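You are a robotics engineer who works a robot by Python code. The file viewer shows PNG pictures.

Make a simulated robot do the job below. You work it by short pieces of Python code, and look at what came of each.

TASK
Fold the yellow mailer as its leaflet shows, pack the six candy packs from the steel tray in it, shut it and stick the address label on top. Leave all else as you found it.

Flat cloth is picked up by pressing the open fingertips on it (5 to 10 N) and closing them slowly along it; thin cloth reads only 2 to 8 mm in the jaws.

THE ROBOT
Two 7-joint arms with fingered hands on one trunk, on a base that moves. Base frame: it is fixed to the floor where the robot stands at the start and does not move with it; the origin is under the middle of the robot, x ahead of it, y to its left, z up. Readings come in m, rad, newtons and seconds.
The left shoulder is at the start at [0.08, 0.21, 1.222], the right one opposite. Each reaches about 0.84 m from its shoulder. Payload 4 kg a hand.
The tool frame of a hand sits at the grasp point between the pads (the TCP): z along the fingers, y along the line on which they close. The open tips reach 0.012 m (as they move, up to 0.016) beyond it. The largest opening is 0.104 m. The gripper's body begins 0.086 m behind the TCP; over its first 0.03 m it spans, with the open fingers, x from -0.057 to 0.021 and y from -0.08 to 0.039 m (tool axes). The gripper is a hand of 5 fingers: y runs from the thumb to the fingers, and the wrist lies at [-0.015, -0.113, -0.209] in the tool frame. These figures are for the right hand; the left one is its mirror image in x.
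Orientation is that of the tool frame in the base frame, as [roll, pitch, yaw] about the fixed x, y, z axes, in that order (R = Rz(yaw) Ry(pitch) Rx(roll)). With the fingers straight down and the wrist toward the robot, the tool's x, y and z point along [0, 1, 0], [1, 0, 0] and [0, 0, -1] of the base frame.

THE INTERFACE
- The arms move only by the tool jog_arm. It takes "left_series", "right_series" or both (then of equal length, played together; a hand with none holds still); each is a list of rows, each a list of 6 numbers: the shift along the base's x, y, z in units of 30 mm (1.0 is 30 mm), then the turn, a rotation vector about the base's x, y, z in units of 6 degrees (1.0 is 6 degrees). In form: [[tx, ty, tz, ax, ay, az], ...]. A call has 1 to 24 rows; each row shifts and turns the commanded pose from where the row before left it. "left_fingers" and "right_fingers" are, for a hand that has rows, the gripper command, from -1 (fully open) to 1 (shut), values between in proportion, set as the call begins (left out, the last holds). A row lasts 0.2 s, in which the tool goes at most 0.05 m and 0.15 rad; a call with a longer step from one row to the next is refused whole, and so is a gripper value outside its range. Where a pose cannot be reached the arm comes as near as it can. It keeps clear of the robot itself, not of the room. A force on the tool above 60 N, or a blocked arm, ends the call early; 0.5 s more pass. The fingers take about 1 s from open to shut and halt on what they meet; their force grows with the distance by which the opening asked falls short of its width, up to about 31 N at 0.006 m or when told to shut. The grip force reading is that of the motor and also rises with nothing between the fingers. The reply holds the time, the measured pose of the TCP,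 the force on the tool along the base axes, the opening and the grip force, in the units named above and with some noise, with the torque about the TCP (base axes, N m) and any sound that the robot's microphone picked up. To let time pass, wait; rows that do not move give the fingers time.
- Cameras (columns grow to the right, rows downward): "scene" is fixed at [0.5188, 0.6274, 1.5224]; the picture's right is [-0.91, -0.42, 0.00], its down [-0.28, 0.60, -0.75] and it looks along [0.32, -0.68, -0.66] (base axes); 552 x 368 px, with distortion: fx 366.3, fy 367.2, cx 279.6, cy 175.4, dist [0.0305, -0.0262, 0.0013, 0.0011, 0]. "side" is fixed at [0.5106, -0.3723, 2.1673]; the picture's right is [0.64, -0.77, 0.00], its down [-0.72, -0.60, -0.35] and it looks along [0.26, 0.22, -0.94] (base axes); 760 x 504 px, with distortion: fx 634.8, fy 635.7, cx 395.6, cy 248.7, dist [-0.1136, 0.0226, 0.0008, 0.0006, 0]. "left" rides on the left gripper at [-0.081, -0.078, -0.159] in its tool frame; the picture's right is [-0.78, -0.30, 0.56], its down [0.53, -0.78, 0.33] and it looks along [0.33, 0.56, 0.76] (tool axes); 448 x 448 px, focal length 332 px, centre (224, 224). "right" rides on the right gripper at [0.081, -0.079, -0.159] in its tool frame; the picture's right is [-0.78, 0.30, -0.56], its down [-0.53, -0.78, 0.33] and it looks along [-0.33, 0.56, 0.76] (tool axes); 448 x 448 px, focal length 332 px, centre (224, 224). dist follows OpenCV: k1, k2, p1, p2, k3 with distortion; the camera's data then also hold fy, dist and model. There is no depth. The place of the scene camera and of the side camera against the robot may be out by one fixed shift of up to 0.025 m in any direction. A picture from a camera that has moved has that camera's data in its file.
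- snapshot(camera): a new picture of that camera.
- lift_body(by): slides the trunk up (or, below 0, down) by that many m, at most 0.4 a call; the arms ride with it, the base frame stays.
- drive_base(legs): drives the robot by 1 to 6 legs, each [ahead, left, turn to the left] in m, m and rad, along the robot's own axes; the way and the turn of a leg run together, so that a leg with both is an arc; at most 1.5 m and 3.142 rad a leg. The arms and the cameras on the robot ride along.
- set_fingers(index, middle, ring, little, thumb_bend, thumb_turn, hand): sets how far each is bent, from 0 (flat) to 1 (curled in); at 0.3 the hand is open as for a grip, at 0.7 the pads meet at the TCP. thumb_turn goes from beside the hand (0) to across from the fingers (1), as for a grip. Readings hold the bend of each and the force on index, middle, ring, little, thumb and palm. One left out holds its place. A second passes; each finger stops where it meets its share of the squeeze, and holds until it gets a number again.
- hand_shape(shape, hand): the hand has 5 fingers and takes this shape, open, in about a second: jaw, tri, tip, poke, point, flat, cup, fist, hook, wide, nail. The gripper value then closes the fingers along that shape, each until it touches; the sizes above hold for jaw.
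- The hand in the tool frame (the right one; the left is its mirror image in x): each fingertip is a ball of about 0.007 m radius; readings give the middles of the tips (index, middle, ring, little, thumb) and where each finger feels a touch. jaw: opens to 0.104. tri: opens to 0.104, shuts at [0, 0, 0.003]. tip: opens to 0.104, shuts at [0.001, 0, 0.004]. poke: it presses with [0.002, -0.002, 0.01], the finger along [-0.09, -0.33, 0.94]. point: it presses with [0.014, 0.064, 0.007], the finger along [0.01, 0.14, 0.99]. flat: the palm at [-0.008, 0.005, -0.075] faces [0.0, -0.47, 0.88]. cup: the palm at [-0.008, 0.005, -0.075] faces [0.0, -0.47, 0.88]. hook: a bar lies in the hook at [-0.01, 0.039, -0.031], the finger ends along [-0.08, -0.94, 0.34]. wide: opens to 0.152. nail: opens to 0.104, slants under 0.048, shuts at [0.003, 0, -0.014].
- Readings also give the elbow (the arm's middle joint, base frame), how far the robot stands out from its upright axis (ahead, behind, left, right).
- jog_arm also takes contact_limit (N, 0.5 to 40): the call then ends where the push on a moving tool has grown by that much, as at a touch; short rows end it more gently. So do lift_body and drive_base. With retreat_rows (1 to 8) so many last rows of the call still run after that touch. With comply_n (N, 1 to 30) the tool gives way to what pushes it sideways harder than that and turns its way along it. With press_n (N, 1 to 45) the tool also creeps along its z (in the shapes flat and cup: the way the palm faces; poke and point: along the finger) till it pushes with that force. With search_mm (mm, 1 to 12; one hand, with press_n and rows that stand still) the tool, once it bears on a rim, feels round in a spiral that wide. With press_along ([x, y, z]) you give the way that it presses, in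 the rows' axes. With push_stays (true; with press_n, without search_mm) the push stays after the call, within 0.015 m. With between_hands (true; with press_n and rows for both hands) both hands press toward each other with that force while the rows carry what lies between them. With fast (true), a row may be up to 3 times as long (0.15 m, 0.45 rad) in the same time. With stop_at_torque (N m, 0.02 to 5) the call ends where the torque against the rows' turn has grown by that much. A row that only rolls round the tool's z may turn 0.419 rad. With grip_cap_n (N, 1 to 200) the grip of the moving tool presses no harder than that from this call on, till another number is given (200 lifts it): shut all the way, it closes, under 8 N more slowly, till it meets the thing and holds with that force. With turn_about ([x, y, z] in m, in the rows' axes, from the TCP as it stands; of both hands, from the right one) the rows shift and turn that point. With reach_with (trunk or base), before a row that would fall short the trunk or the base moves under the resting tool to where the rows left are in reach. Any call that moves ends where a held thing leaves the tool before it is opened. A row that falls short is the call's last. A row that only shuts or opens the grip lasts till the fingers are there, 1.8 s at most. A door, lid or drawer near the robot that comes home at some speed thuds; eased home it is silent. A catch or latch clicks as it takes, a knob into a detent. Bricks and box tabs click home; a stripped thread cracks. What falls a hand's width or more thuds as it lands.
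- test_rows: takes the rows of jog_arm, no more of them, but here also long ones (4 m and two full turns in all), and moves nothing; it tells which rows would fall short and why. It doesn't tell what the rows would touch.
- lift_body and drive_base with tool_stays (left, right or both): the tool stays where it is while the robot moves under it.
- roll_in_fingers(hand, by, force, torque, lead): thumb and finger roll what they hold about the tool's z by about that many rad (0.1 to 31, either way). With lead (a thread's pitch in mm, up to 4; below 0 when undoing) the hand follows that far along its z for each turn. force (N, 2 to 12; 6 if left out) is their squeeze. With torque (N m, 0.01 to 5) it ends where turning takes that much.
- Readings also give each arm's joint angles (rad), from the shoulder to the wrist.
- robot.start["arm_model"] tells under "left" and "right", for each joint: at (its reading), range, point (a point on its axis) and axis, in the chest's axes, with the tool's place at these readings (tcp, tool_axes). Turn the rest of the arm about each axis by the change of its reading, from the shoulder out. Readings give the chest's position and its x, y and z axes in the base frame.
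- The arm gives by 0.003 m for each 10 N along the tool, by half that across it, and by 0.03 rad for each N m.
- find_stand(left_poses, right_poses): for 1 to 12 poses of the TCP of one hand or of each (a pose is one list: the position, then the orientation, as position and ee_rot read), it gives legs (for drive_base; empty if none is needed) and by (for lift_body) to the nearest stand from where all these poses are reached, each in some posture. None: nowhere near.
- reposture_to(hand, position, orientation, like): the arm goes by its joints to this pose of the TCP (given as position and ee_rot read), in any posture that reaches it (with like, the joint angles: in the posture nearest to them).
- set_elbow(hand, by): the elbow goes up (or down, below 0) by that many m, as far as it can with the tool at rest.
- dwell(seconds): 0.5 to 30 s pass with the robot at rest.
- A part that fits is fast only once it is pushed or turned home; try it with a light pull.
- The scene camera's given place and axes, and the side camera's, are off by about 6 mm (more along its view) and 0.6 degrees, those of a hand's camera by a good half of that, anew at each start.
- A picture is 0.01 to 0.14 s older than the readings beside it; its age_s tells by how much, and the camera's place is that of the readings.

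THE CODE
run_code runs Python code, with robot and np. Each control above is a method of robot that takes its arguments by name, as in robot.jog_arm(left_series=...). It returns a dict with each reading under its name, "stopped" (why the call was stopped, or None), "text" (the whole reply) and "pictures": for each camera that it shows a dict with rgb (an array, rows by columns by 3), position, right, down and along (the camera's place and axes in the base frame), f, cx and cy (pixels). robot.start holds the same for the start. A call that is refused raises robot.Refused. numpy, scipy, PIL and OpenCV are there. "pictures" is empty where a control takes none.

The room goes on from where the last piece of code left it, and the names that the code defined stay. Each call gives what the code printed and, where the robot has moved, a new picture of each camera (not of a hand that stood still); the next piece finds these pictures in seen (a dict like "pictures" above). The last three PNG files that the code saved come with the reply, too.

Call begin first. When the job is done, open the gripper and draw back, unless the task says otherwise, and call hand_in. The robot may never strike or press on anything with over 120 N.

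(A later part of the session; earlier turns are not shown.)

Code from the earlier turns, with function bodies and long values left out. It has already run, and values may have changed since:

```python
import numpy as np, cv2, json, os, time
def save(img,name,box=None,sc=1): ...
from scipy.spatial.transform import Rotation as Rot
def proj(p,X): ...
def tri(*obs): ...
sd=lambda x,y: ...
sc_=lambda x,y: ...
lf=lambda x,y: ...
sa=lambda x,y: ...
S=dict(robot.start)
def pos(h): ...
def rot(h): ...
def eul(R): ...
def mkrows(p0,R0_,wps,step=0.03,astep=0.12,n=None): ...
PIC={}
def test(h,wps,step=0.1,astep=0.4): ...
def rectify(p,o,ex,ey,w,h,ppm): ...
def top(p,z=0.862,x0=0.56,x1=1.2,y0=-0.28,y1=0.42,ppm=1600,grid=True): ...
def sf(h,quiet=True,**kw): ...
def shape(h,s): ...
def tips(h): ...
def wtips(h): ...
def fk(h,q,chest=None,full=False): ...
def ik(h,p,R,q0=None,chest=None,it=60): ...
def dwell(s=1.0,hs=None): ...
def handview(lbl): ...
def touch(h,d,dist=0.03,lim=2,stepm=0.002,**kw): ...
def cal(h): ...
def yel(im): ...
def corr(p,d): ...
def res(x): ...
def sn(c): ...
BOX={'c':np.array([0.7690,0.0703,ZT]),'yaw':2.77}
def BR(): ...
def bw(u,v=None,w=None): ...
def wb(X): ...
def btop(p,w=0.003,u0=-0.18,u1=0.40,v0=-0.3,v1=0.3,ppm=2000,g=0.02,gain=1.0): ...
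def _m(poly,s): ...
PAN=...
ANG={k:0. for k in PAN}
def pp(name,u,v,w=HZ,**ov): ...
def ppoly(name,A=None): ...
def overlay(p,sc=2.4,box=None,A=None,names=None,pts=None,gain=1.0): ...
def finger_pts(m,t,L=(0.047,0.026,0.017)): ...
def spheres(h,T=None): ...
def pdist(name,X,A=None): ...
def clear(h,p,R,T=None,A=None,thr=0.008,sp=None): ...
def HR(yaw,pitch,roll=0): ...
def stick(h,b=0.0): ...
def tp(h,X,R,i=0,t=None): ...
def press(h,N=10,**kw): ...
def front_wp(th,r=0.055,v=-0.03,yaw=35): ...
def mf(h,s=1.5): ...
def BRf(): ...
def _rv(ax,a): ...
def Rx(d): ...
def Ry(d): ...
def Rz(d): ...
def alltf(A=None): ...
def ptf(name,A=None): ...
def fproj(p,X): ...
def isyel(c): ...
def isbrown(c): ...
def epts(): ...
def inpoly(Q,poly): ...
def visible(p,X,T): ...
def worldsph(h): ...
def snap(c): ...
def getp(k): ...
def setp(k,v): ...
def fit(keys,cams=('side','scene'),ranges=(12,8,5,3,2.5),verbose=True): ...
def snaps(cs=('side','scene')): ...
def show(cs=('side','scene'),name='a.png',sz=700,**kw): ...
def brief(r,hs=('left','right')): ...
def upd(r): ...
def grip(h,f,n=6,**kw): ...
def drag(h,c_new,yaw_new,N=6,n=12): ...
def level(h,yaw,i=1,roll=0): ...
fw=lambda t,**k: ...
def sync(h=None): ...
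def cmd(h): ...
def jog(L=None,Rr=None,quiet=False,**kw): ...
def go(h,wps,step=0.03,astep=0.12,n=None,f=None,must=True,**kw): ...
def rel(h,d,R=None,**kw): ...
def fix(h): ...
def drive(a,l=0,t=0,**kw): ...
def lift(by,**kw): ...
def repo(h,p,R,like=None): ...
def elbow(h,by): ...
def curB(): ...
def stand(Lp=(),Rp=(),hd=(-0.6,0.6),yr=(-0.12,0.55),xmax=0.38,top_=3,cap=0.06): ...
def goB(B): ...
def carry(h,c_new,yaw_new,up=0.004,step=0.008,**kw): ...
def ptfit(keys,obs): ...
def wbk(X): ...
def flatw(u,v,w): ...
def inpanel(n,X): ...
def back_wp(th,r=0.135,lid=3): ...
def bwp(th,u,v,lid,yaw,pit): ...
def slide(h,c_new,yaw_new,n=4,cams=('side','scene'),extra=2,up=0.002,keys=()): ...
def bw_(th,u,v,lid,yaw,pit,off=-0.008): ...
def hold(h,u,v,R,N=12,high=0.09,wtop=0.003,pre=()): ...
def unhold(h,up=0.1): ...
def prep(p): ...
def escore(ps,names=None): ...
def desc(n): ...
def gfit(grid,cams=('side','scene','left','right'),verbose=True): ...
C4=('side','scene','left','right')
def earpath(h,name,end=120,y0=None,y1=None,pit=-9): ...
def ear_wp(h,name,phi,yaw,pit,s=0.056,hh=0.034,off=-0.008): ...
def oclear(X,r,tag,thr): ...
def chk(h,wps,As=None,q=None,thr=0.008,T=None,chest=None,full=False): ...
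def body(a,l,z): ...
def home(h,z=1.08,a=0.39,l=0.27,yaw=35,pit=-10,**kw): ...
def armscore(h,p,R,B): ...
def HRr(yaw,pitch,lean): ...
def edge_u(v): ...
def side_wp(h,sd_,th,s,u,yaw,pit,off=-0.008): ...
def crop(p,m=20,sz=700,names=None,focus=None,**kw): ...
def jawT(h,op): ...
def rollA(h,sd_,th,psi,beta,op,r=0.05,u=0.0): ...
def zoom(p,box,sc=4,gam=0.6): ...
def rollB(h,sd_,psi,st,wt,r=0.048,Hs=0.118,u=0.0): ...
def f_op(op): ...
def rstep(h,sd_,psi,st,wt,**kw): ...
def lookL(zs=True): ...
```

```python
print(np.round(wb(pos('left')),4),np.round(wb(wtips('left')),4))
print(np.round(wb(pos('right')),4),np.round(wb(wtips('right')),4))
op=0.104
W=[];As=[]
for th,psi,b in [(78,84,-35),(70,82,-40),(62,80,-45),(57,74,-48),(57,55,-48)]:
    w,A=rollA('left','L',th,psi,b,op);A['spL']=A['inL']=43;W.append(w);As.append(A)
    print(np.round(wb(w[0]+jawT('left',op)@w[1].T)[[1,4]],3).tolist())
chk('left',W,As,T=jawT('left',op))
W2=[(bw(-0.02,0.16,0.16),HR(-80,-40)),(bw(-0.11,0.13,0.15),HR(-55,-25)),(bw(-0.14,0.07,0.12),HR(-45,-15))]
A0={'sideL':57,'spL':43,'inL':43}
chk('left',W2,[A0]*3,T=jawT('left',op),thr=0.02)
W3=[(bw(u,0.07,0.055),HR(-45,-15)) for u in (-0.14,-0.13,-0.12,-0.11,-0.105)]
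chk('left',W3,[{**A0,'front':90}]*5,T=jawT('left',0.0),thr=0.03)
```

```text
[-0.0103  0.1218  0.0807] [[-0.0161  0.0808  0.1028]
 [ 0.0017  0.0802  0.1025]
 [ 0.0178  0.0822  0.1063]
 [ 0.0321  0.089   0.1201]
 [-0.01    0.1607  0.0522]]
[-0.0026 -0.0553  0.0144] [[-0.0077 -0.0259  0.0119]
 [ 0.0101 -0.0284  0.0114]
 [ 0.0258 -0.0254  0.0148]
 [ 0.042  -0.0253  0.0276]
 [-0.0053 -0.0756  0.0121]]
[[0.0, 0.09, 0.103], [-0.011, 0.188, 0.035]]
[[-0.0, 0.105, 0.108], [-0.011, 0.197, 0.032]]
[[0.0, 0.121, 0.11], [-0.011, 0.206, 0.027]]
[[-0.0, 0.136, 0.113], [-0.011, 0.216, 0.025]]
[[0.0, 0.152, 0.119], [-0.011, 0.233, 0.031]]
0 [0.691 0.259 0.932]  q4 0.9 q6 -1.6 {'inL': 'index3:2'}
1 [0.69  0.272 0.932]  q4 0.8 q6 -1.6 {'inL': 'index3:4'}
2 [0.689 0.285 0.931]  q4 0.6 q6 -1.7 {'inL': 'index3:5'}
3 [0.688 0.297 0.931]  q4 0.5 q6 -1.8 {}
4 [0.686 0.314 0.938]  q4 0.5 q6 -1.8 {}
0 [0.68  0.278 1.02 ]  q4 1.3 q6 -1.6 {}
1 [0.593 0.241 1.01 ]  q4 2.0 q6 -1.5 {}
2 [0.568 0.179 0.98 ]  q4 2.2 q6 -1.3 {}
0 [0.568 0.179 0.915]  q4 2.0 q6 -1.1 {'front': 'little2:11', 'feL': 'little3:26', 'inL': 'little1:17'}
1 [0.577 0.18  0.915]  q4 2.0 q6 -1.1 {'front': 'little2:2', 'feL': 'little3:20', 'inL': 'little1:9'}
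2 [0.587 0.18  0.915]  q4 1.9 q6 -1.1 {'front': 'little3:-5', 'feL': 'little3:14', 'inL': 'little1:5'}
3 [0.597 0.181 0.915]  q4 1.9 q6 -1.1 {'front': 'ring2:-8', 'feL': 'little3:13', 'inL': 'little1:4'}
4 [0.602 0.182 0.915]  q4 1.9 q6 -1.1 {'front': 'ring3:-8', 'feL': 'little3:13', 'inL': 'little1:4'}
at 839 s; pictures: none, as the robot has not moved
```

```python
go('left',W,step=0.006,astep=0.04,f=-1,quiet=True)
go('left',W2[:1],step=0.02,quiet=True)
snaps(C4)
ANG.update(sideL=58,spL=43,inL=43)
gfit({'sideL':np.arange(48,76,3),'inL':np.arange(25,62,4)},cams=('left','scene','side','right'))
fit(['x','y','yaw','sideL','inL','front','back','lid','feL','beL'],cams=C4,ranges=(4,3,2))
show(C4,sz=500)
RN=HR(-20,-25)
W3=[(bw(-0.15,0.09,0.14),RN)]+[(bw(u,0.06,0.055),RN) for u in (-0.13,-0.12,-0.11,-0.1,-0.095)]
chk('left',W3,[{'front':90}]*6,T=jawT('left',0.0),thr=0.03,full=True)
```

```text
gfit ['sideL', 'inL'] [(109, [69.0, 29.0]), (96, [72.0, 29.0]), (90, [69.0, 33.0]), (89, [72.0, 25.0])]
fit {'x': '712.6±0.1', 'y': '120.0±0.1', 'yaw': '4.4±0.0', 'sideL': '70.9±0.2', 'inL': '29.0±0.3', 'front': '81.9±0.2', 'back': '76.8±0.2', 'lid': '2.8±0.3', 'feL': '89.6±0.6', 'beL': '81.7±0.9'} n [333, 272, 188, 244] med 0.71
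0 [0.556 0.198 1.   ]  [ 0.9 -1.  -0.7  2.3  0.5 -0.8 -1.3] {}
1 [0.578 0.17  0.915]  [ 0.9 -0.8 -0.7  1.9  0.6 -0.5 -1.4] {'front': 'little2:18', 'feL': 'little2:26', 'inL': 'little1:18'}
2 [0.588 0.171 0.915]  [ 0.9 -0.8 -0.7  1.9  0.6 -0.6 -1.3] {'front': 'little2:9', 'feL': 'little2:20', 'inL': 'little1:8'}
3 [0.598 0.171 0.915]  [ 1.  -0.8 -0.7  1.9  0.6 -0.6 -1.3] {'front': 'little2:1', 'feL': 'little3:15', 'inL': 'little1:-2'}
4 [0.608 0.172 0.915]  [ 1.  -0.8 -0.8  1.9  0.5 -0.6 -1.3] {'front': 'ring2:-8', 'feL': 'little3:11', 'inL': 'little1:-9'}
5 [0.613 0.172 0.915]  [ 1.  -0.8 -0.8  1.9  0.5 -0.6 -1.3] {'front': 'ring3:-8', 'feL': 'little3:10', 'inL': 'little1:-9'}
at 844 s; pictures: scene, right, left, side, a.png
```

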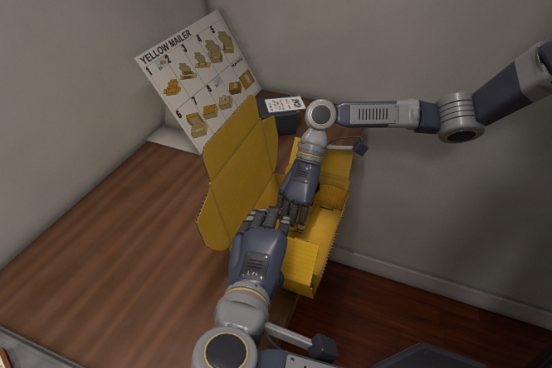

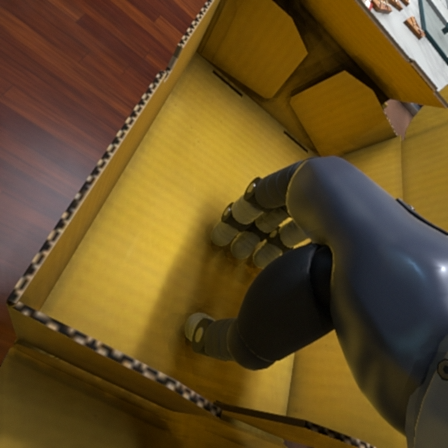

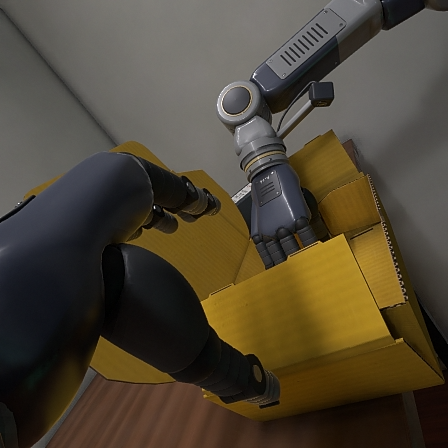

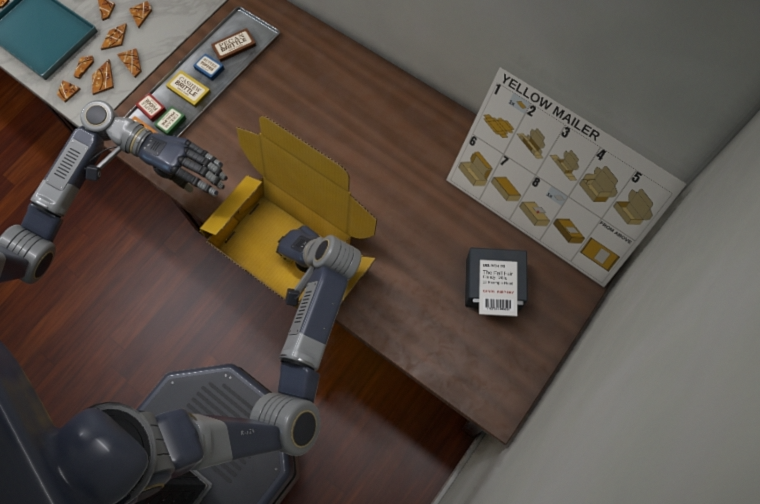

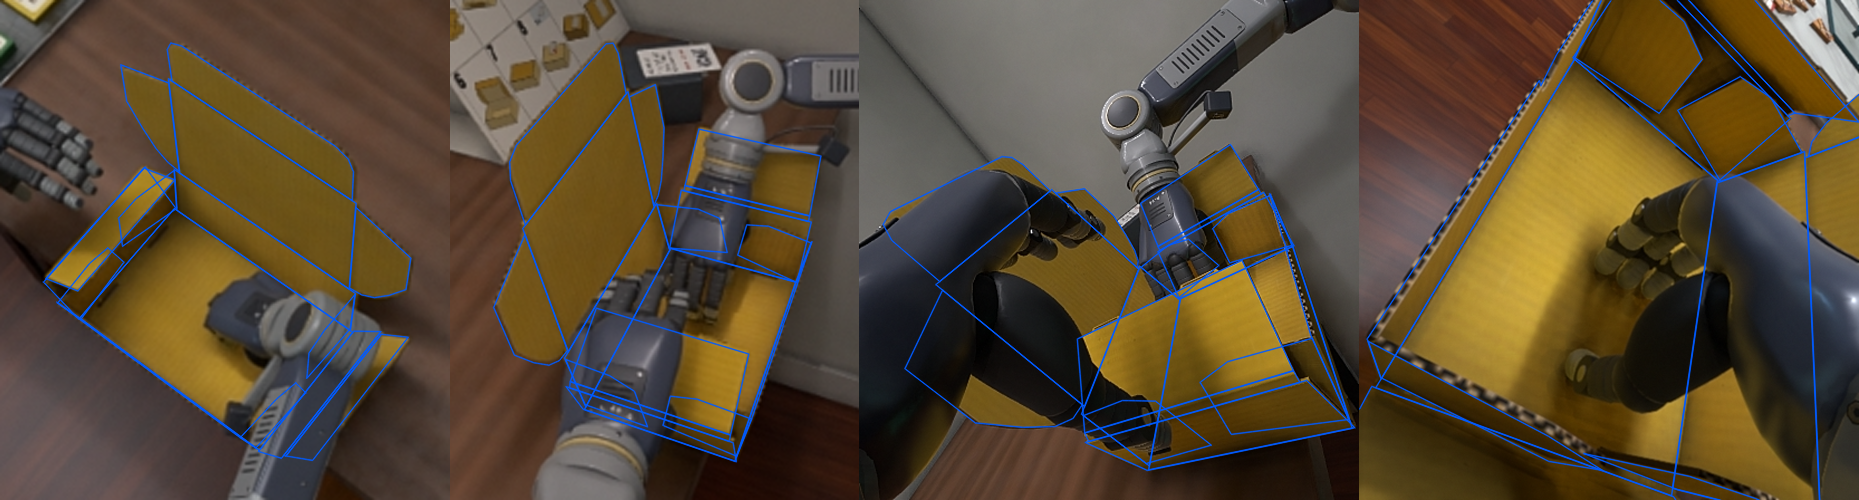

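```python
RN=HR(-15,-50)
W3=[(bw(-0.08,0.14,0.17),HR(-55,-40)),(bw(-0.14,0.07,0.14),RN)]+[(bw(u,0.03,0.05),RN) for u in (-0.125,-0.11,-0.1,-0.095,-0.09)]
chk('left',W3,[{'front':90}]*7,T=jawT('left',0.0),thr=0.03,full=True)
C,r,tag=spheres('left',jawT('left',0));Cr,rr=worldsph('right')[:2]
for p,R in W3:
    X=p+C@R.T;print(round((np.linalg.norm(X[:,None]-Cr[None],axis=2)-r[:,None]-rr[None]).min(),3),end=' ')
test('left',W3[:3])
```

```text
0 [0.622 0.253 1.03 ]  [ 1.1 -0.1 -0.6  1.9  1.3 -1.5 -1.3] {}
1 [0.568 0.179 1.   ]  [ 1.1 -1.1 -0.4  2.   1.5 -1.  -2.3] {}
2 [0.586 0.14  0.91 ]  [ 1.2 -1.  -0.5  1.6  1.7 -1.  -2.6] {'front': 'ring3:26'}
3 [0.601 0.141 0.91 ]  [ 1.2 -1.  -0.5  1.6  1.6 -1.  -2.6] {'front': 'ring3:11', 'inL': 'little1:30'}
4 [0.611 0.142 0.91 ]  [ 1.2 -0.9 -0.5  1.6  1.6 -0.9 -2.6] {'front': 'ring3:1', 'inL': 'little1:21'}
5 [0.616 0.143 0.91 ]  [ 1.2 -0.9 -0.5  1.5  1.6 -0.9 -2.6] {'front': 'ring3:-4', 'inL': 'little1:17'}
6 [0.621 0.143 0.91 ]  [ 1.3 -0.9 -0.6  1.5  1.6 -0.9 -2.6] {'front': 'ring3:-8', 'inL': 'little1:13'}
0.169 0.139 0.099 0.085 0.076 0.071 0.067 left hand would fall short: row 4, 5 (row 4: the arm would meet the robot's body; short by 0.008 m and 0.052 rad; another posture of the arm reaches the last pose; with reach_with the robot looks for a place from which the rows are in reach)
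left fingertips at the last pose, as now bent (base frame): [[0.623, 0.128, 0.949], [0.629, 0.144, 0.953], [0.629, 0.161, 0.955], [0.616, 0.179, 0.966], [0.549, 0.148, 0.864]]
at 846 s; pictures: scene, side
```

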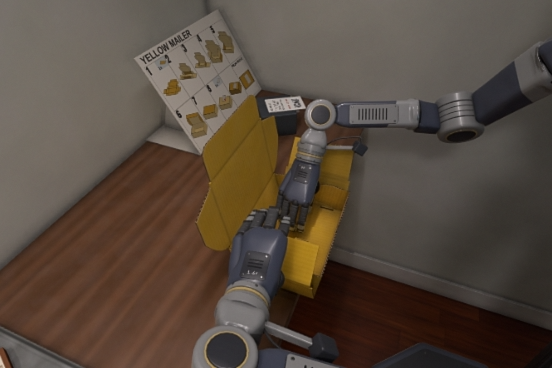

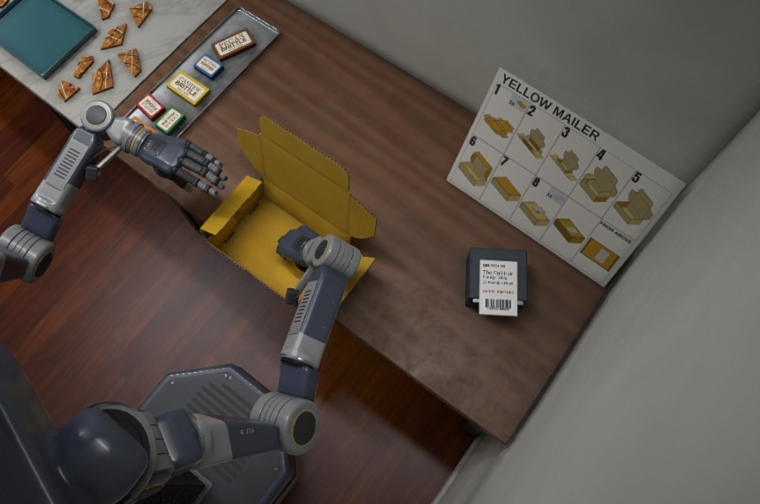

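```python
for y_,p_ in [(-30,-32),(-25,-30),(-35,-38)]:
    RN=HR(y_,p_)
    W3=[(bw(-0.08,0.14,0.17),HR(-55,-35)),(bw(-0.135,0.07,0.14),RN)]+[(bw(u,0.035,0.055),RN) for u in (-0.125,-0.11,-0.105)]
    chk('left',W3[2:],[{'front':90}]*7,T=jawT('left',0.0),thr=0.02)
    test('left',W3)
```

```text
0 [0.585 0.145 0.915]  q4 1.9 q6 -0.7 {'front': 'little2:11', 'inL': 'little1:20'}
1 [0.6   0.146 0.915]  q4 1.8 q6 -0.7 {'front': 'little3:-1', 'inL': 'little1:9'}
2 [0.605 0.147 0.915]  q4 1.8 q6 -0.7 {'front': 'little3:-5', 'inL': 'little1:6'}
every row is in reach
left fingertips at the last pose, as now bent (base frame): [[0.647, 0.121, 0.94], [0.658, 0.134, 0.943], [0.663, 0.151, 0.946], [0.659, 0.169, 0.961], [0.561, 0.169, 0.883]]
0 [0.585 0.145 0.915]  q4 1.9 q6 -0.6 {'front': 'little2:13'}
1 [0.6   0.146 0.915]  q4 1.8 q6 -0.6 {'front': 'little3:1', 'inL': 'little1:10'}
2 [0.605 0.147 0.915]  q4 1.8 q6 -0.6 {'front': 'little3:-4', 'inL': 'little1:6'}
every row is in reach
left fingertips at the last pose, as now bent (base frame): [[0.65, 0.124, 0.938], [0.66, 0.138, 0.941], [0.664, 0.155, 0.944], [0.658, 0.173, 0.96], [0.558, 0.165, 0.885]]
0 [0.585 0.145 0.915]  q4 1.8 q6 -0.9 {'front': 'little2:11'}
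1 [0.6   0.146 0.915]  q4 1.8 q6 -0.9 {'front': 'little3:-2', 'inL': 'little1:10'}
2 [0.605 0.147 0.915]  q4 1.8 q6 -0.9 {'front': 'little3:-6', 'inL': 'little1:6'}
every row is in reach
left fingertips at the last pose, as now bent (base frame): [[0.642, 0.118, 0.945], [0.654, 0.131, 0.948], [0.66, 0.147, 0.951], [0.656, 0.167, 0.965], [0.566, 0.171, 0.878]]
at 849 s; pictures: scene, side
```

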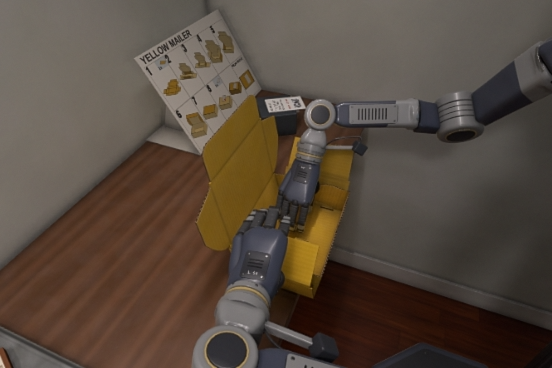

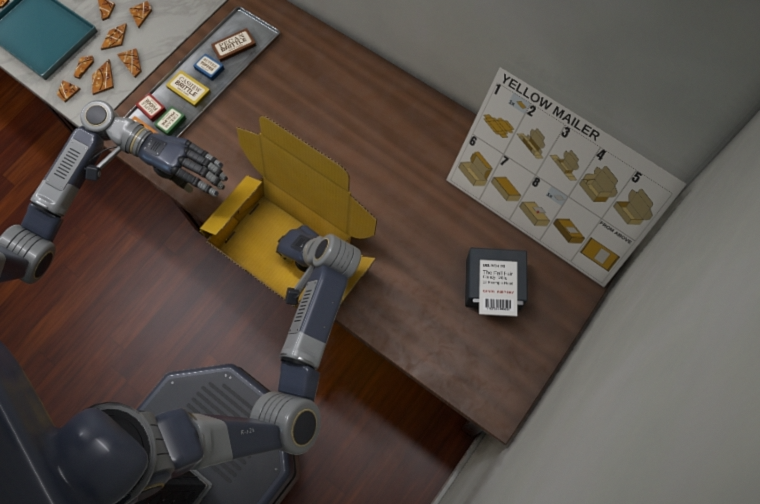

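```python
RN=HR(-25,-32)
go('left',[(bw(-0.07,0.15,0.18),HR(-60,-35))],f=f_op(0.004),quiet=True)
go('left',[(bw(-0.135,0.06,0.15),RN),(bw(-0.135,0.03,0.05),RN)],quiet=True);fix('left')
print(clear('left',pos('left'),rot('left'),thr=0.03))
r=touch('left',BR()@[1,0,0],0.034,2.5,0.0015)
print(np.round(wb(pos('left')),4),np.round(BR().T@mf('left',0.8),2))
snaps(C4);ANG['front']=88
fit(['x','y','yaw','front','back','feL','feR'],cams=C4,ranges=(6,4,3,2))
show(C4,sz=500)
```

```text
{'front': ('little2', 11)}
t=861.7 L p=[0.5994 0.1415 0.9108] F=[-2.3  0.2  0. ] w=0.0030 ff=[0.0, 0.0, 1.8, 0.1, 0.1, 0.1] STOP: stopped in row 20 (left hand): the force on the tool changed by as much as was asked; the comma
[-0.1112  0.0302  0.0508] [-2.35  0.24 -0.32]
fit {'x': '712.5±0.1', 'y': '119.1±0.1', 'yaw': '4.3±0.0', 'front': '91.3±0.2', 'back': '76.7±0.1', 'feL': '91.9±0.5', 'feR': '87.7±0.3'} n [308, 367, 121, 215] med 0.74
at 863 s; pictures: scene, left, side, a.png
```

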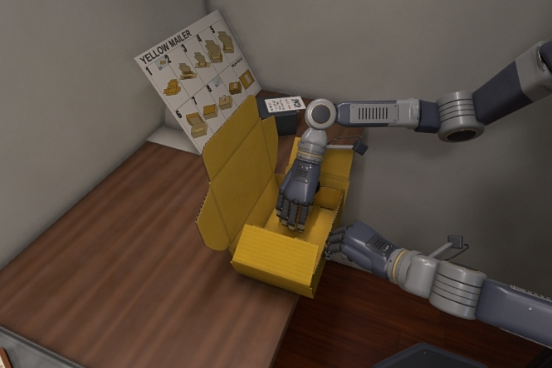

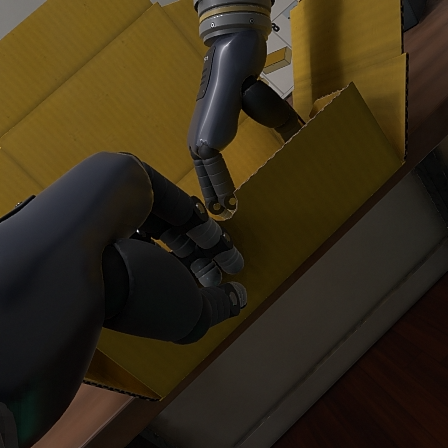

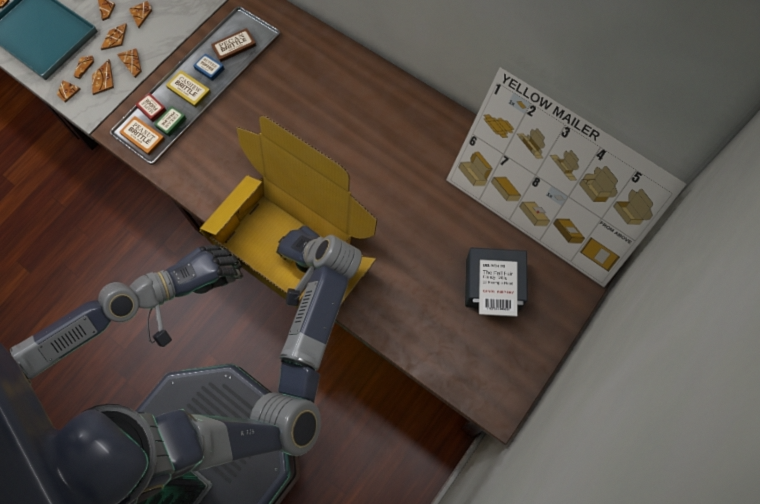

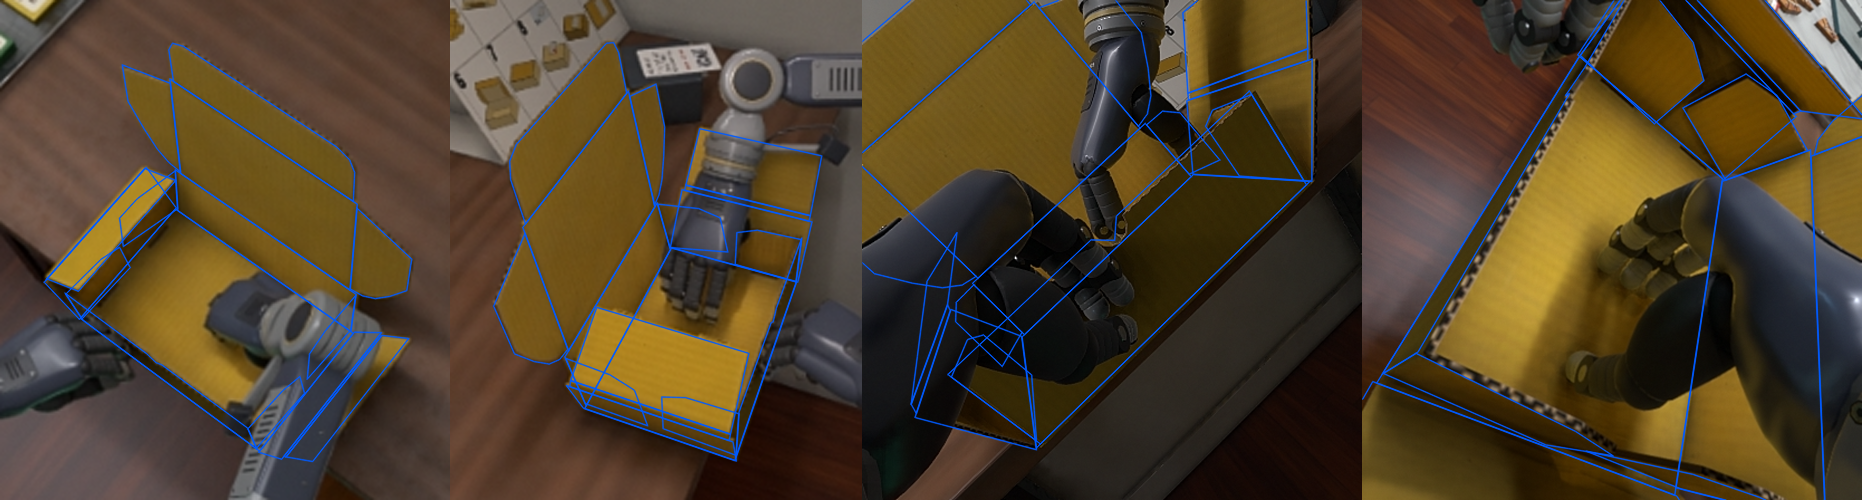

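```python
rel('left',BR()@[-0.014,0,0],step=0.001,quiet=True)
rel('left',BR()@[-0.012,0,0],step=0.004,quiet=True)
snaps(C4);ANG['front']=88
fit(['x','y','yaw','front','back','feL','feR','beR','sideR'],cams=C4,ranges=(6,4,3,2))
dwell(3)
snaps(C4)
fit(['x','y','yaw','front','back','feL','feR','beR','sideR'],cams=C4,ranges=(4,3,2))
# ear pinch plan
def earpinch(s,hh,lean,pit,back=None,yaw=90):
    A={} if back is None else {'back':back}
    b=A.get('back',ANG['back'])
    X=pp('beR',0.0785+hh,-(0.119+s),0.0015,**A)
    return (X,HRr(yaw+ANG['beR']-90,pit,lean-(b-ANG['back'])))
for lean in (0,-10,-20):
  for pit in (0,10):
    print(lean,pit)
    ws=[earpinch(0.052,0.04,lean,pit),earpinch(0.052,0.04,lean,pit,91)]
    chk('right',[(ws[0][0]+[0,0,0.06],ws[0][1])]+ws[:1],T=jawT('right',0.024),thr=0.012);chk('right',ws[1:],[{'back':91}],T=jawT('right',0.003),thr=0.012)
```

```text
fit {'x': '712.4±0.1', 'y': '119.4±0.1', 'yaw': '4.3±0.0', 'front': '91.0±0.2', 'back': '76.7±0.1', 'feL': '90.7±0.6', 'feR': '88.2±0.3', 'beR': '89.6±0.3', 'sideR': '56.9±0.2'} n [334, 387, 106, 242] med 0.62
fit {'x': '712.4±0.1', 'y': '119.2±0.1', 'yaw': '4.3±0.0', 'front': '91.2±0.2', 'back': '76.7±0.1', 'feL': '91.4±0.5', 'feR': '88.3±0.4', 'beR': '90.7±0.3', 'sideR': '56.6±0.2'} n [331, 390, 106, 234] med 0.64
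0 0
0 [0.758 0.004 0.972]  q4 1.0 q6 -1.6 {}
1 [0.758 0.004 0.912]  q4 0.9 q6 -1.4 {'back': 'little3:5', 'lid': 'little2:6', 'beR': 'index3:11', 'sideR': 'thumb3:4', 'spR': 'thumb2:3', 'inR': 'thumb2:3'}
0 [0.747 0.003 0.901]  q4 1.2 q6 -1.3 {'back': 'little3:5', 'lid': 'little2:6', 'beR': 'index3:0', 'sideR': 'thumb2:3', 'spR': 'thumb2:7', 'inR': 'thumb2:8', 'wingR': 'little3:10'}
0 10
0 [0.758 0.004 0.972]  q4 1.0 q6 -1.6 {}
1 [0.758 0.004 0.912]  q4 0.9 q6 -1.4 {'back': 'little3:4', 'lid': 'little2:6', 'beR': 'index3:10', 'sideR': 'thumb3:7', 'spR': 'thumb3:9', 'inR': 'thumb2:10'}
0 [0.747 0.003 0.901]  q4 1.3 q6 -1.3 {'back': 'little2:4', 'lid': 'little2:5', 'beR': 'index3:0', 'sideR': 'thumb3:8', 'spR': 'thumb2:11', 'wingR': 'little3:11'}
-10 0
0 [0.758 0.004 0.972]  q4 1.2 q6 -1.5 {}
1 [0.758 0.004 0.912]  q4 1.1 q6 -1.4 {'back': 'little3:10', 'lid': 'little3:10', 'beR': 'index3:11', 'sideR': 'thumb2:3', 'spR': 'thumb2:3', 'inR': 'thumb2:3'}
0 [0.747 0.003 0.901]  q4 1.3 q6 -1.2 {'back': 'little3:10', 'lid': 'little3:10', 'beR': 'index3:0', 'sideR': 'thumb2:2', 'spR': 'thumb2:5', 'inR': 'thumb2:7', 'wingR': 'little3:11'}
-10 10
0 [0.758 0.004 0.972]  q4 1.2 q6 -1.5 {}
1 [0.758 0.004 0.912]  q4 1.1 q6 -1.3 {'back': 'little3:8', 'lid': 'little3:9', 'beR': 'index3:10', 'sideR': 'thumb3:7', 'spR': 'thumb3:9', 'inR': 'thumb2:9'}
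0 [0.747 0.003 0.901]  q4 1.4 q6 -1.2 {'back': 'little3:9', 'lid': 'little3:10', 'beR': 'index3:0', 'sideR': 'thumb2:7', 'spR': 'thumb2:11', 'wingR': 'little3:11'}
-20 0
0 [0.758 0.004 0.972]  q4 1.4 q6 -1.4 {}
1 [0.758 0.004 0.912]  q4 1.2 q6 -1.2 {'beR': 'index3:11', 'sideR': 'thumb2:2', 'spR': 'thumb2:2', 'inR': 'thumb2:2'}
0 [0.747 0.003 0.901]  q4 1.4 q6 -1.1 {'beR': 'index3:0', 'sideR': 'thumb2:1', 'spR': 'thumb2:4', 'inR': 'thumb2:6'}
-20 10
0 [0.758 0.004 0.972]  q4 1.4 q6 -1.4 {}
1 [0.758 0.004 0.912]  q4 1.3 q6 -1.2 {'beR': 'index3:10', 'sideR': 'thumb3:7', 'spR': 'thumb3:8', 'inR': 'thumb2:8'}
0 [0.747 0.003 0.901]  q4 1.5 q6 -1.0 {'beR': 'index3:0', 'sideR': 'thumb2:6', 'spR': 'thumb2:11'}
at 870 s; pictures: scene, left, side
```

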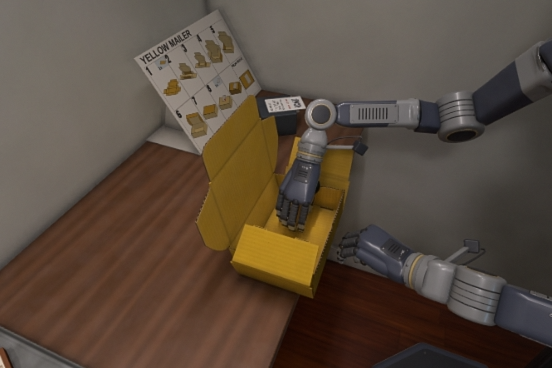

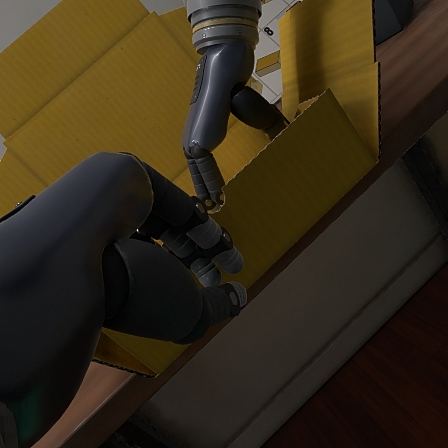

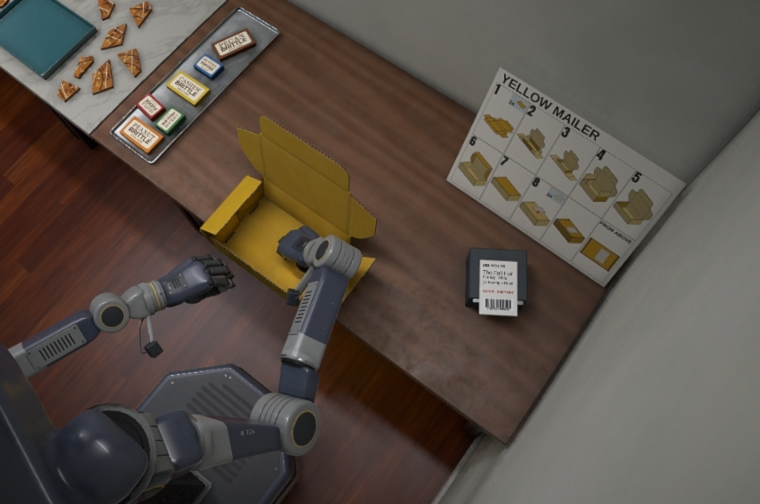

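```python
go('left',[(bw(-0.14,0.07,0.15),RN),(bw(-0.06,0.2,0.18),HR(-70,-38))],quiet=True)
unhold('right',0.125)
shape('right','tri');grip('right',f_op(0.026),n=5,quiet=True,grip_cap_n=30);dwell(1.5)
print(tips('right').round(4).tolist(),S['right_gripper_width'])
snaps(C4);fit(['x','y','yaw','front','back','lid','feR','beR','sideR'],cams=C4,ranges=(6,4,3,2))
w0=earpinch(0.05,0.04,-8,8)
chk('right',[(w0[0]+[0,0,dz],w0[1]) for dz in (0.08,0.05,0.025,0)],thr=0.012)
show(C4,sz=500)
```

```text
[[0.0078, 0.02, 0.0036], [-0.0091, 0.0199, 0.0042], [-0.0249, -0.0064, -0.0546], [-0.0375, -0.0086, -0.0614], [0.0001, -0.0199, 0.0027]] 0.0232
fit {'x': '712.7±0.1', 'y': '119.4±0.1', 'yaw': '4.4±0.0', 'front': '90.5±0.1', 'back': '76.9±0.2', 'lid': '2.8±0.3', 'feR': '89.4±0.3', 'beR': '89.9±0.3', 'sideR': '56.3±0.2'} n [307, 343, 307, 283] med 0.66
0 [0.761 0.004 0.992]  q4 1.2 q6 -1.5 {}
1 [0.761 0.004 0.962]  q4 1.2 q6 -1.5 {}
2 [0.761 0.004 0.937]  q4 1.2 q6 -1.4 {'beR': 'middle3:11'}
3 [0.761 0.004 0.912]  q4 1.1 q6 -1.4 {'beR': 'ring2:8', 'sideR': 'thumb3:6', 'spR': 'thumb3:7', 'inR': 'thumb2:7'}
at 882 s; pictures: scene, right, left, side, a.png
```

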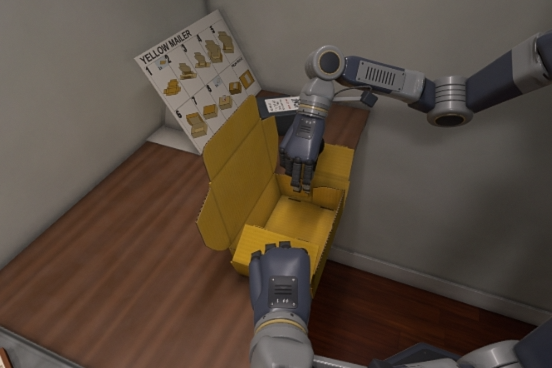

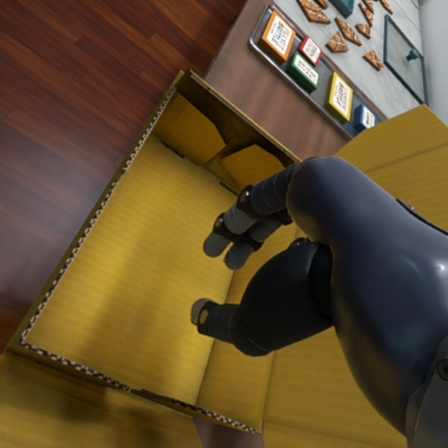

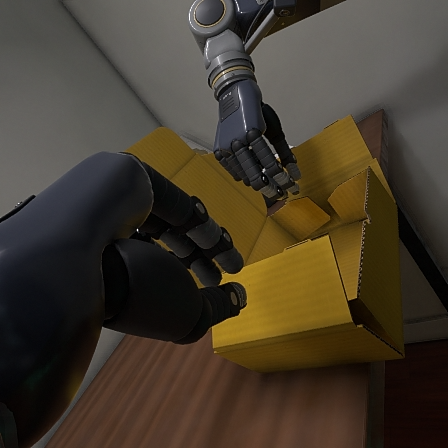

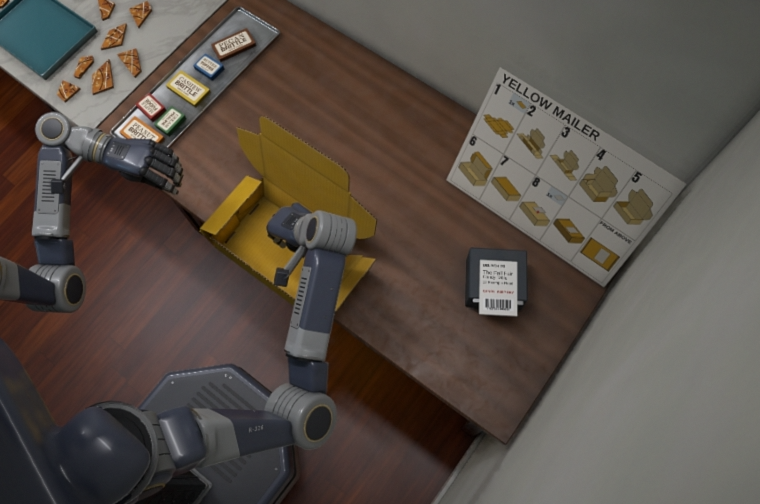

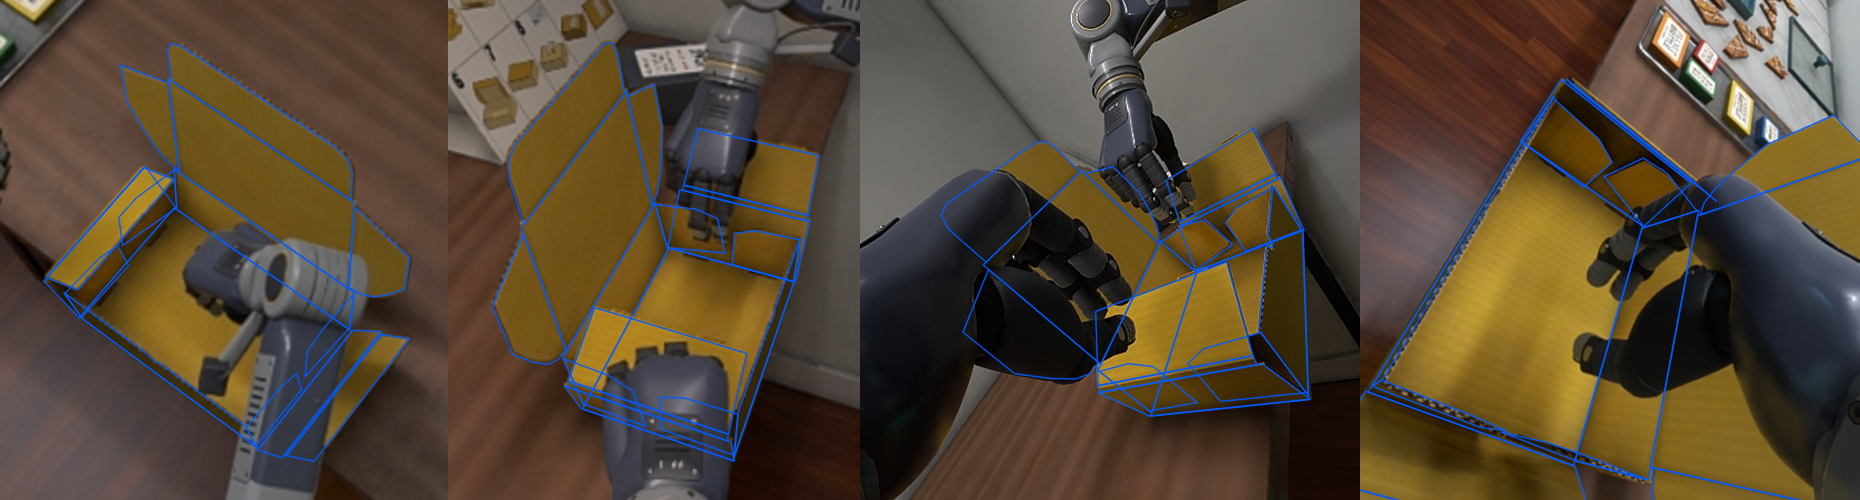

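```python
w0=earpinch(0.05,0.042,-8,3)
go('right',[(w0[0]+[0,0,0.065],w0[1])],quiet=True);fix('right')
snap('right');snap('left');fit(['x','y','beR','back'],cams=('right','left'),ranges=(3,2))
w0=earpinch(0.05,0.042,-8,3)
r=go('right',[w0],step=0.005,contact_limit=3)
print(np.round([inpanel('beR',x) for x in wtips('right')[[0,1,4]]],4))
grip('right',1,n=8,grip_cap_n=30)
snaps(C4);fit(['x','y','yaw','front','back','lid','beR'],cams=C4,ranges=(8,6,4,3,2))
print(np.round([inpanel('beR',x) for x in wtips('right')[[0,1,4]]],4))
show(C4,sz=500)
```

```text
fit {'x': '712.2±0.1', 'y': '120.1±0.1', 'beR': '89.9±0.4', 'back': '76.3±0.2'} n [326, 318] med 0.63
t=887.8 R p=[0.7608 0.0075 0.9133] F=[ 0.4 -0.3  0. ] w=0.0232 ff=[0.1, 0.0, 0.0, 0.1, 0.0, 0.0] 
[[ 0.1124 -0.1744  0.0243]
 [ 0.118  -0.1585  0.0242]
 [ 0.1181 -0.1684 -0.0155]]
t=890.3 R p=[0.7608 0.0074 0.9135] F=[ 0.  -0.1 -0.1] w=0.0000 ff=[14.4, 14.2, 0.0, 0.0, 28.8, 0.0] 
fit {'x': '711.6±0.1', 'y': '120.6±0.1', 'yaw': '4.4±0.0', 'front': '90.9±0.1', 'back': '75.8±0.2', 'lid': '3.3±0.3', 'beR': '93.5±0.3'} n [346, 354, 296, 241] med 0.65
[[ 0.1123 -0.1749  0.0065]
 [ 0.1186 -0.1603  0.0067]
 [ 0.1183 -0.1677 -0.0053]]
at 890 s; pictures: scene, right, side, a.png
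```

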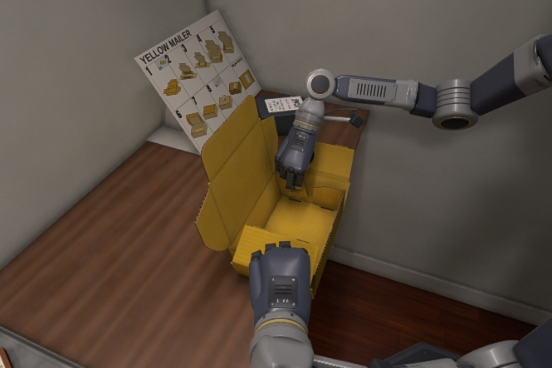

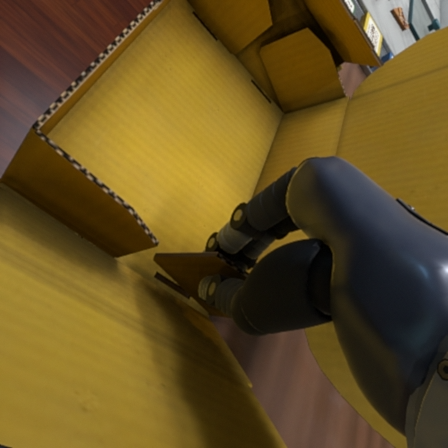

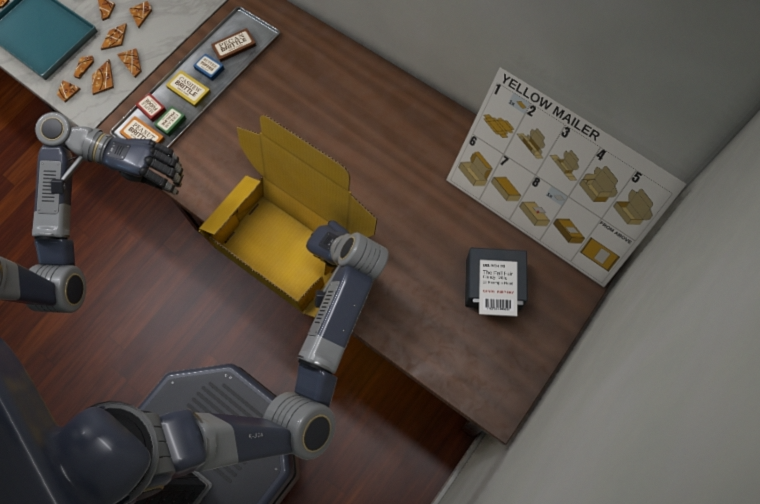

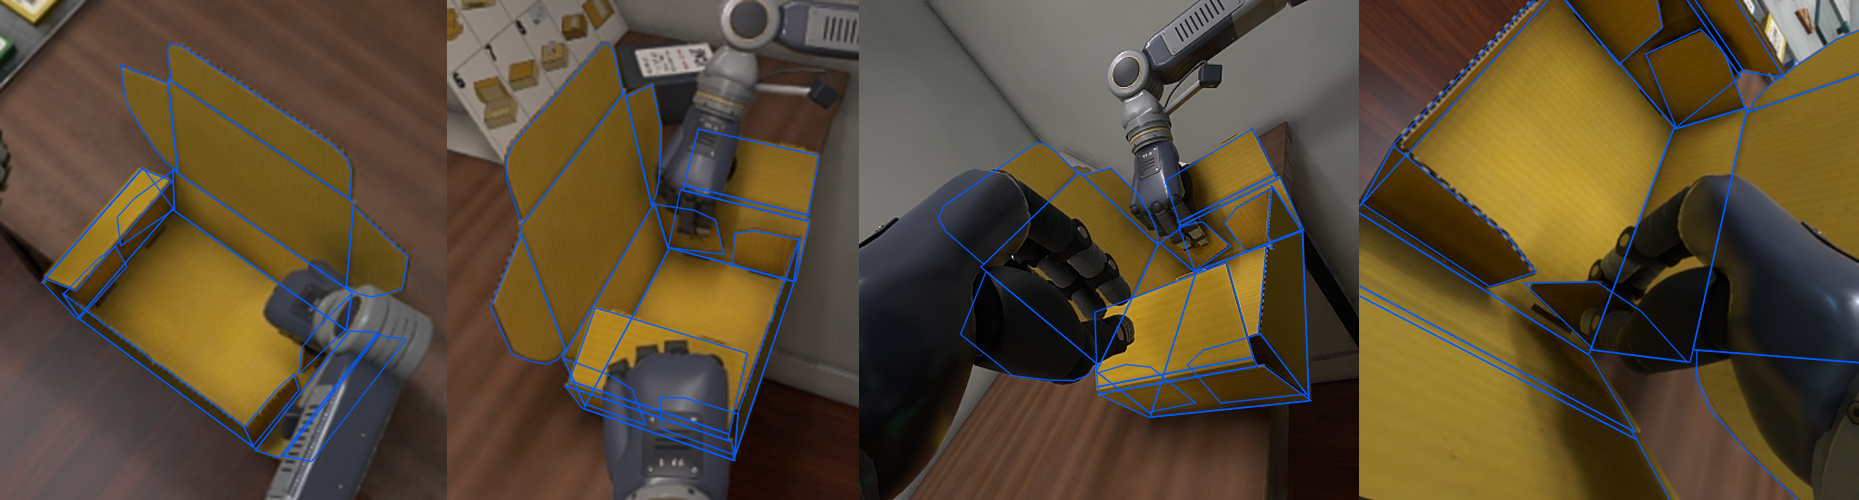

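```python
def arc(h,piv,ax,deg,n):
    p,R=cmd(h);ax=np.array(ax,float)/np.linalg.norm(ax)
    return [(piv+(Q:=Rot.from_rotvec(ax*np.radians(deg*k/n)).as_matrix())@(p-piv),Q@R) for k in range(1,n+1)]
sync('right')
ws=arc('right',bw(0.0785,0,0.0015),BR()@[0,-1,0],15.5,10)
print(np.round(wb(ws[-1][0]),4))
r=go('right',ws,step=0.003,astep=0.03,contact_limit=5)
print(np.round(BR().T@mf('right',0.8),2))
snaps(C4);ANG['back']=90;fit(['x','y','yaw','front','back','lid','beR','beL'],cams=C4,ranges=(8,6,4,3,2))
show(C4,sz=500)
```

```text
[ 0.0279 -0.1166  0.0414]
t=893.3 R p=[0.7469 0.0045 0.9016] F=[0.  0.2 2.8] w=0.0000 ff=[14.6, 14.6, 0.0, 0.1, 29.1, 0.0] 
[-0.19  0.04  1.66]
fit {'x': '710.7±0.1', 'y': '120.4±0.1', 'yaw': '4.0±0.0', 'front': '90.9±0.1', 'back': '90.5±0.2', 'lid': '3.8±0.2', 'beR': '94.8±0.7', 'beL': '87.7±0.7'} n [360, 332, 277, 241] med 0.75
at 894 s; pictures: scene, right, side, a.png
```

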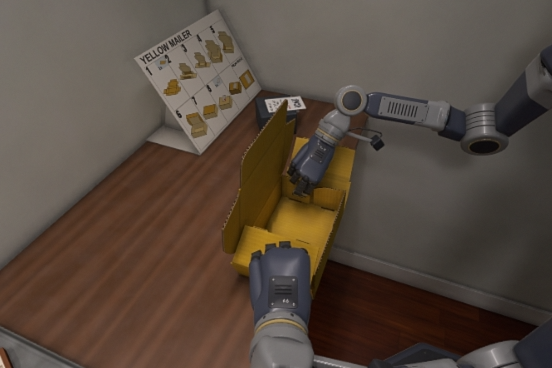

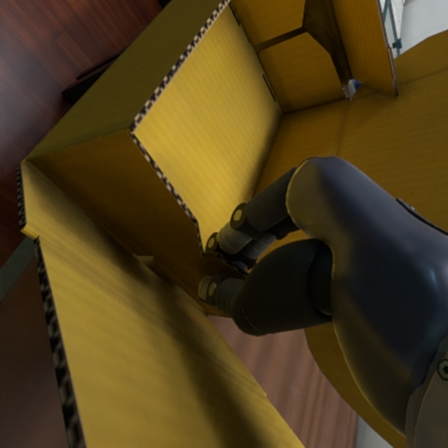

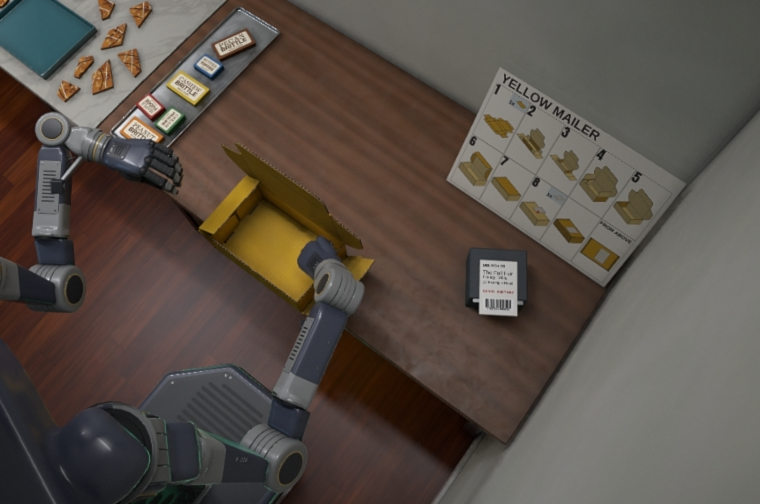

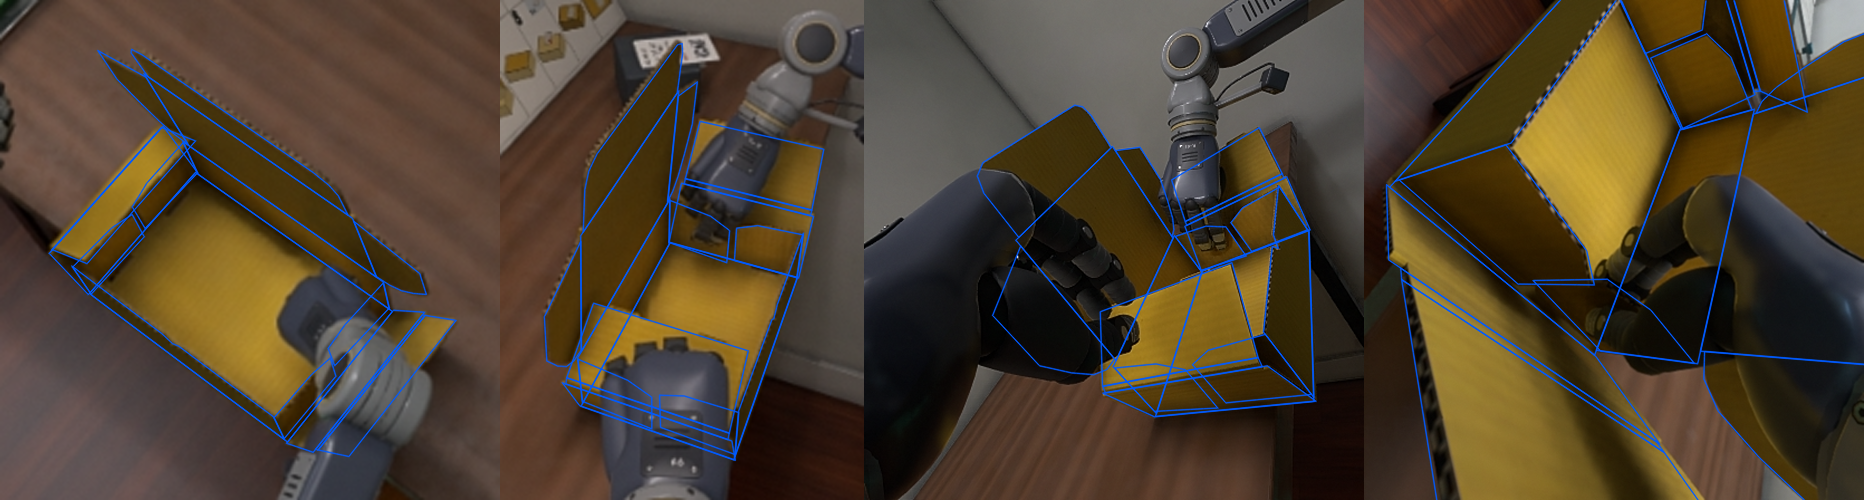

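```python
sync('right')
go('right',arc('right',bw(0.0785,0,0.0015),BR()@[0,-1,0],-3.2,3),step=0.002,astep=0.03,quiet=True)
print(np.round(BR().T@mf('right',0.8),2))
for k in range(6):
    rel('right',(0,0,-0.0006),quiet=True);F=BR().T@mf('right',0.6);print(np.round(F,2))
    if F[2]>6: break
snaps(C4);ANG['back']=88;fit(['x','y','yaw','front','back','lid','beR','beL','sideL','inL'],cams=C4,ranges=(6,4,3,2))
show(C4,sz=500)
```

```text
[0.03 0.12 0.4 ]
[ 0.1  -0.65  0.62]
[-1.13  0.3   2.88]
[-1.29  0.16  2.9 ]
[-1.29 -0.31  3.05]
[-1.45  0.08  3.36]
[-1.57  0.52  3.37]
fit {'x': '712.0±0.1', 'y': '118.9±0.1', 'yaw': '4.7±0.0', 'front': '91.0±0.1', 'back': '89.2±0.2', 'lid': '4.2±0.2', 'beR': '95.3±0.6', 'beL': '91.0±0.5', 'sideL': '68.4±0.2', 'inL': '30.2±0.4'} n [365, 330, 288, 245] med 0.67
at 902 s; pictures: scene, right, side, a.png
```

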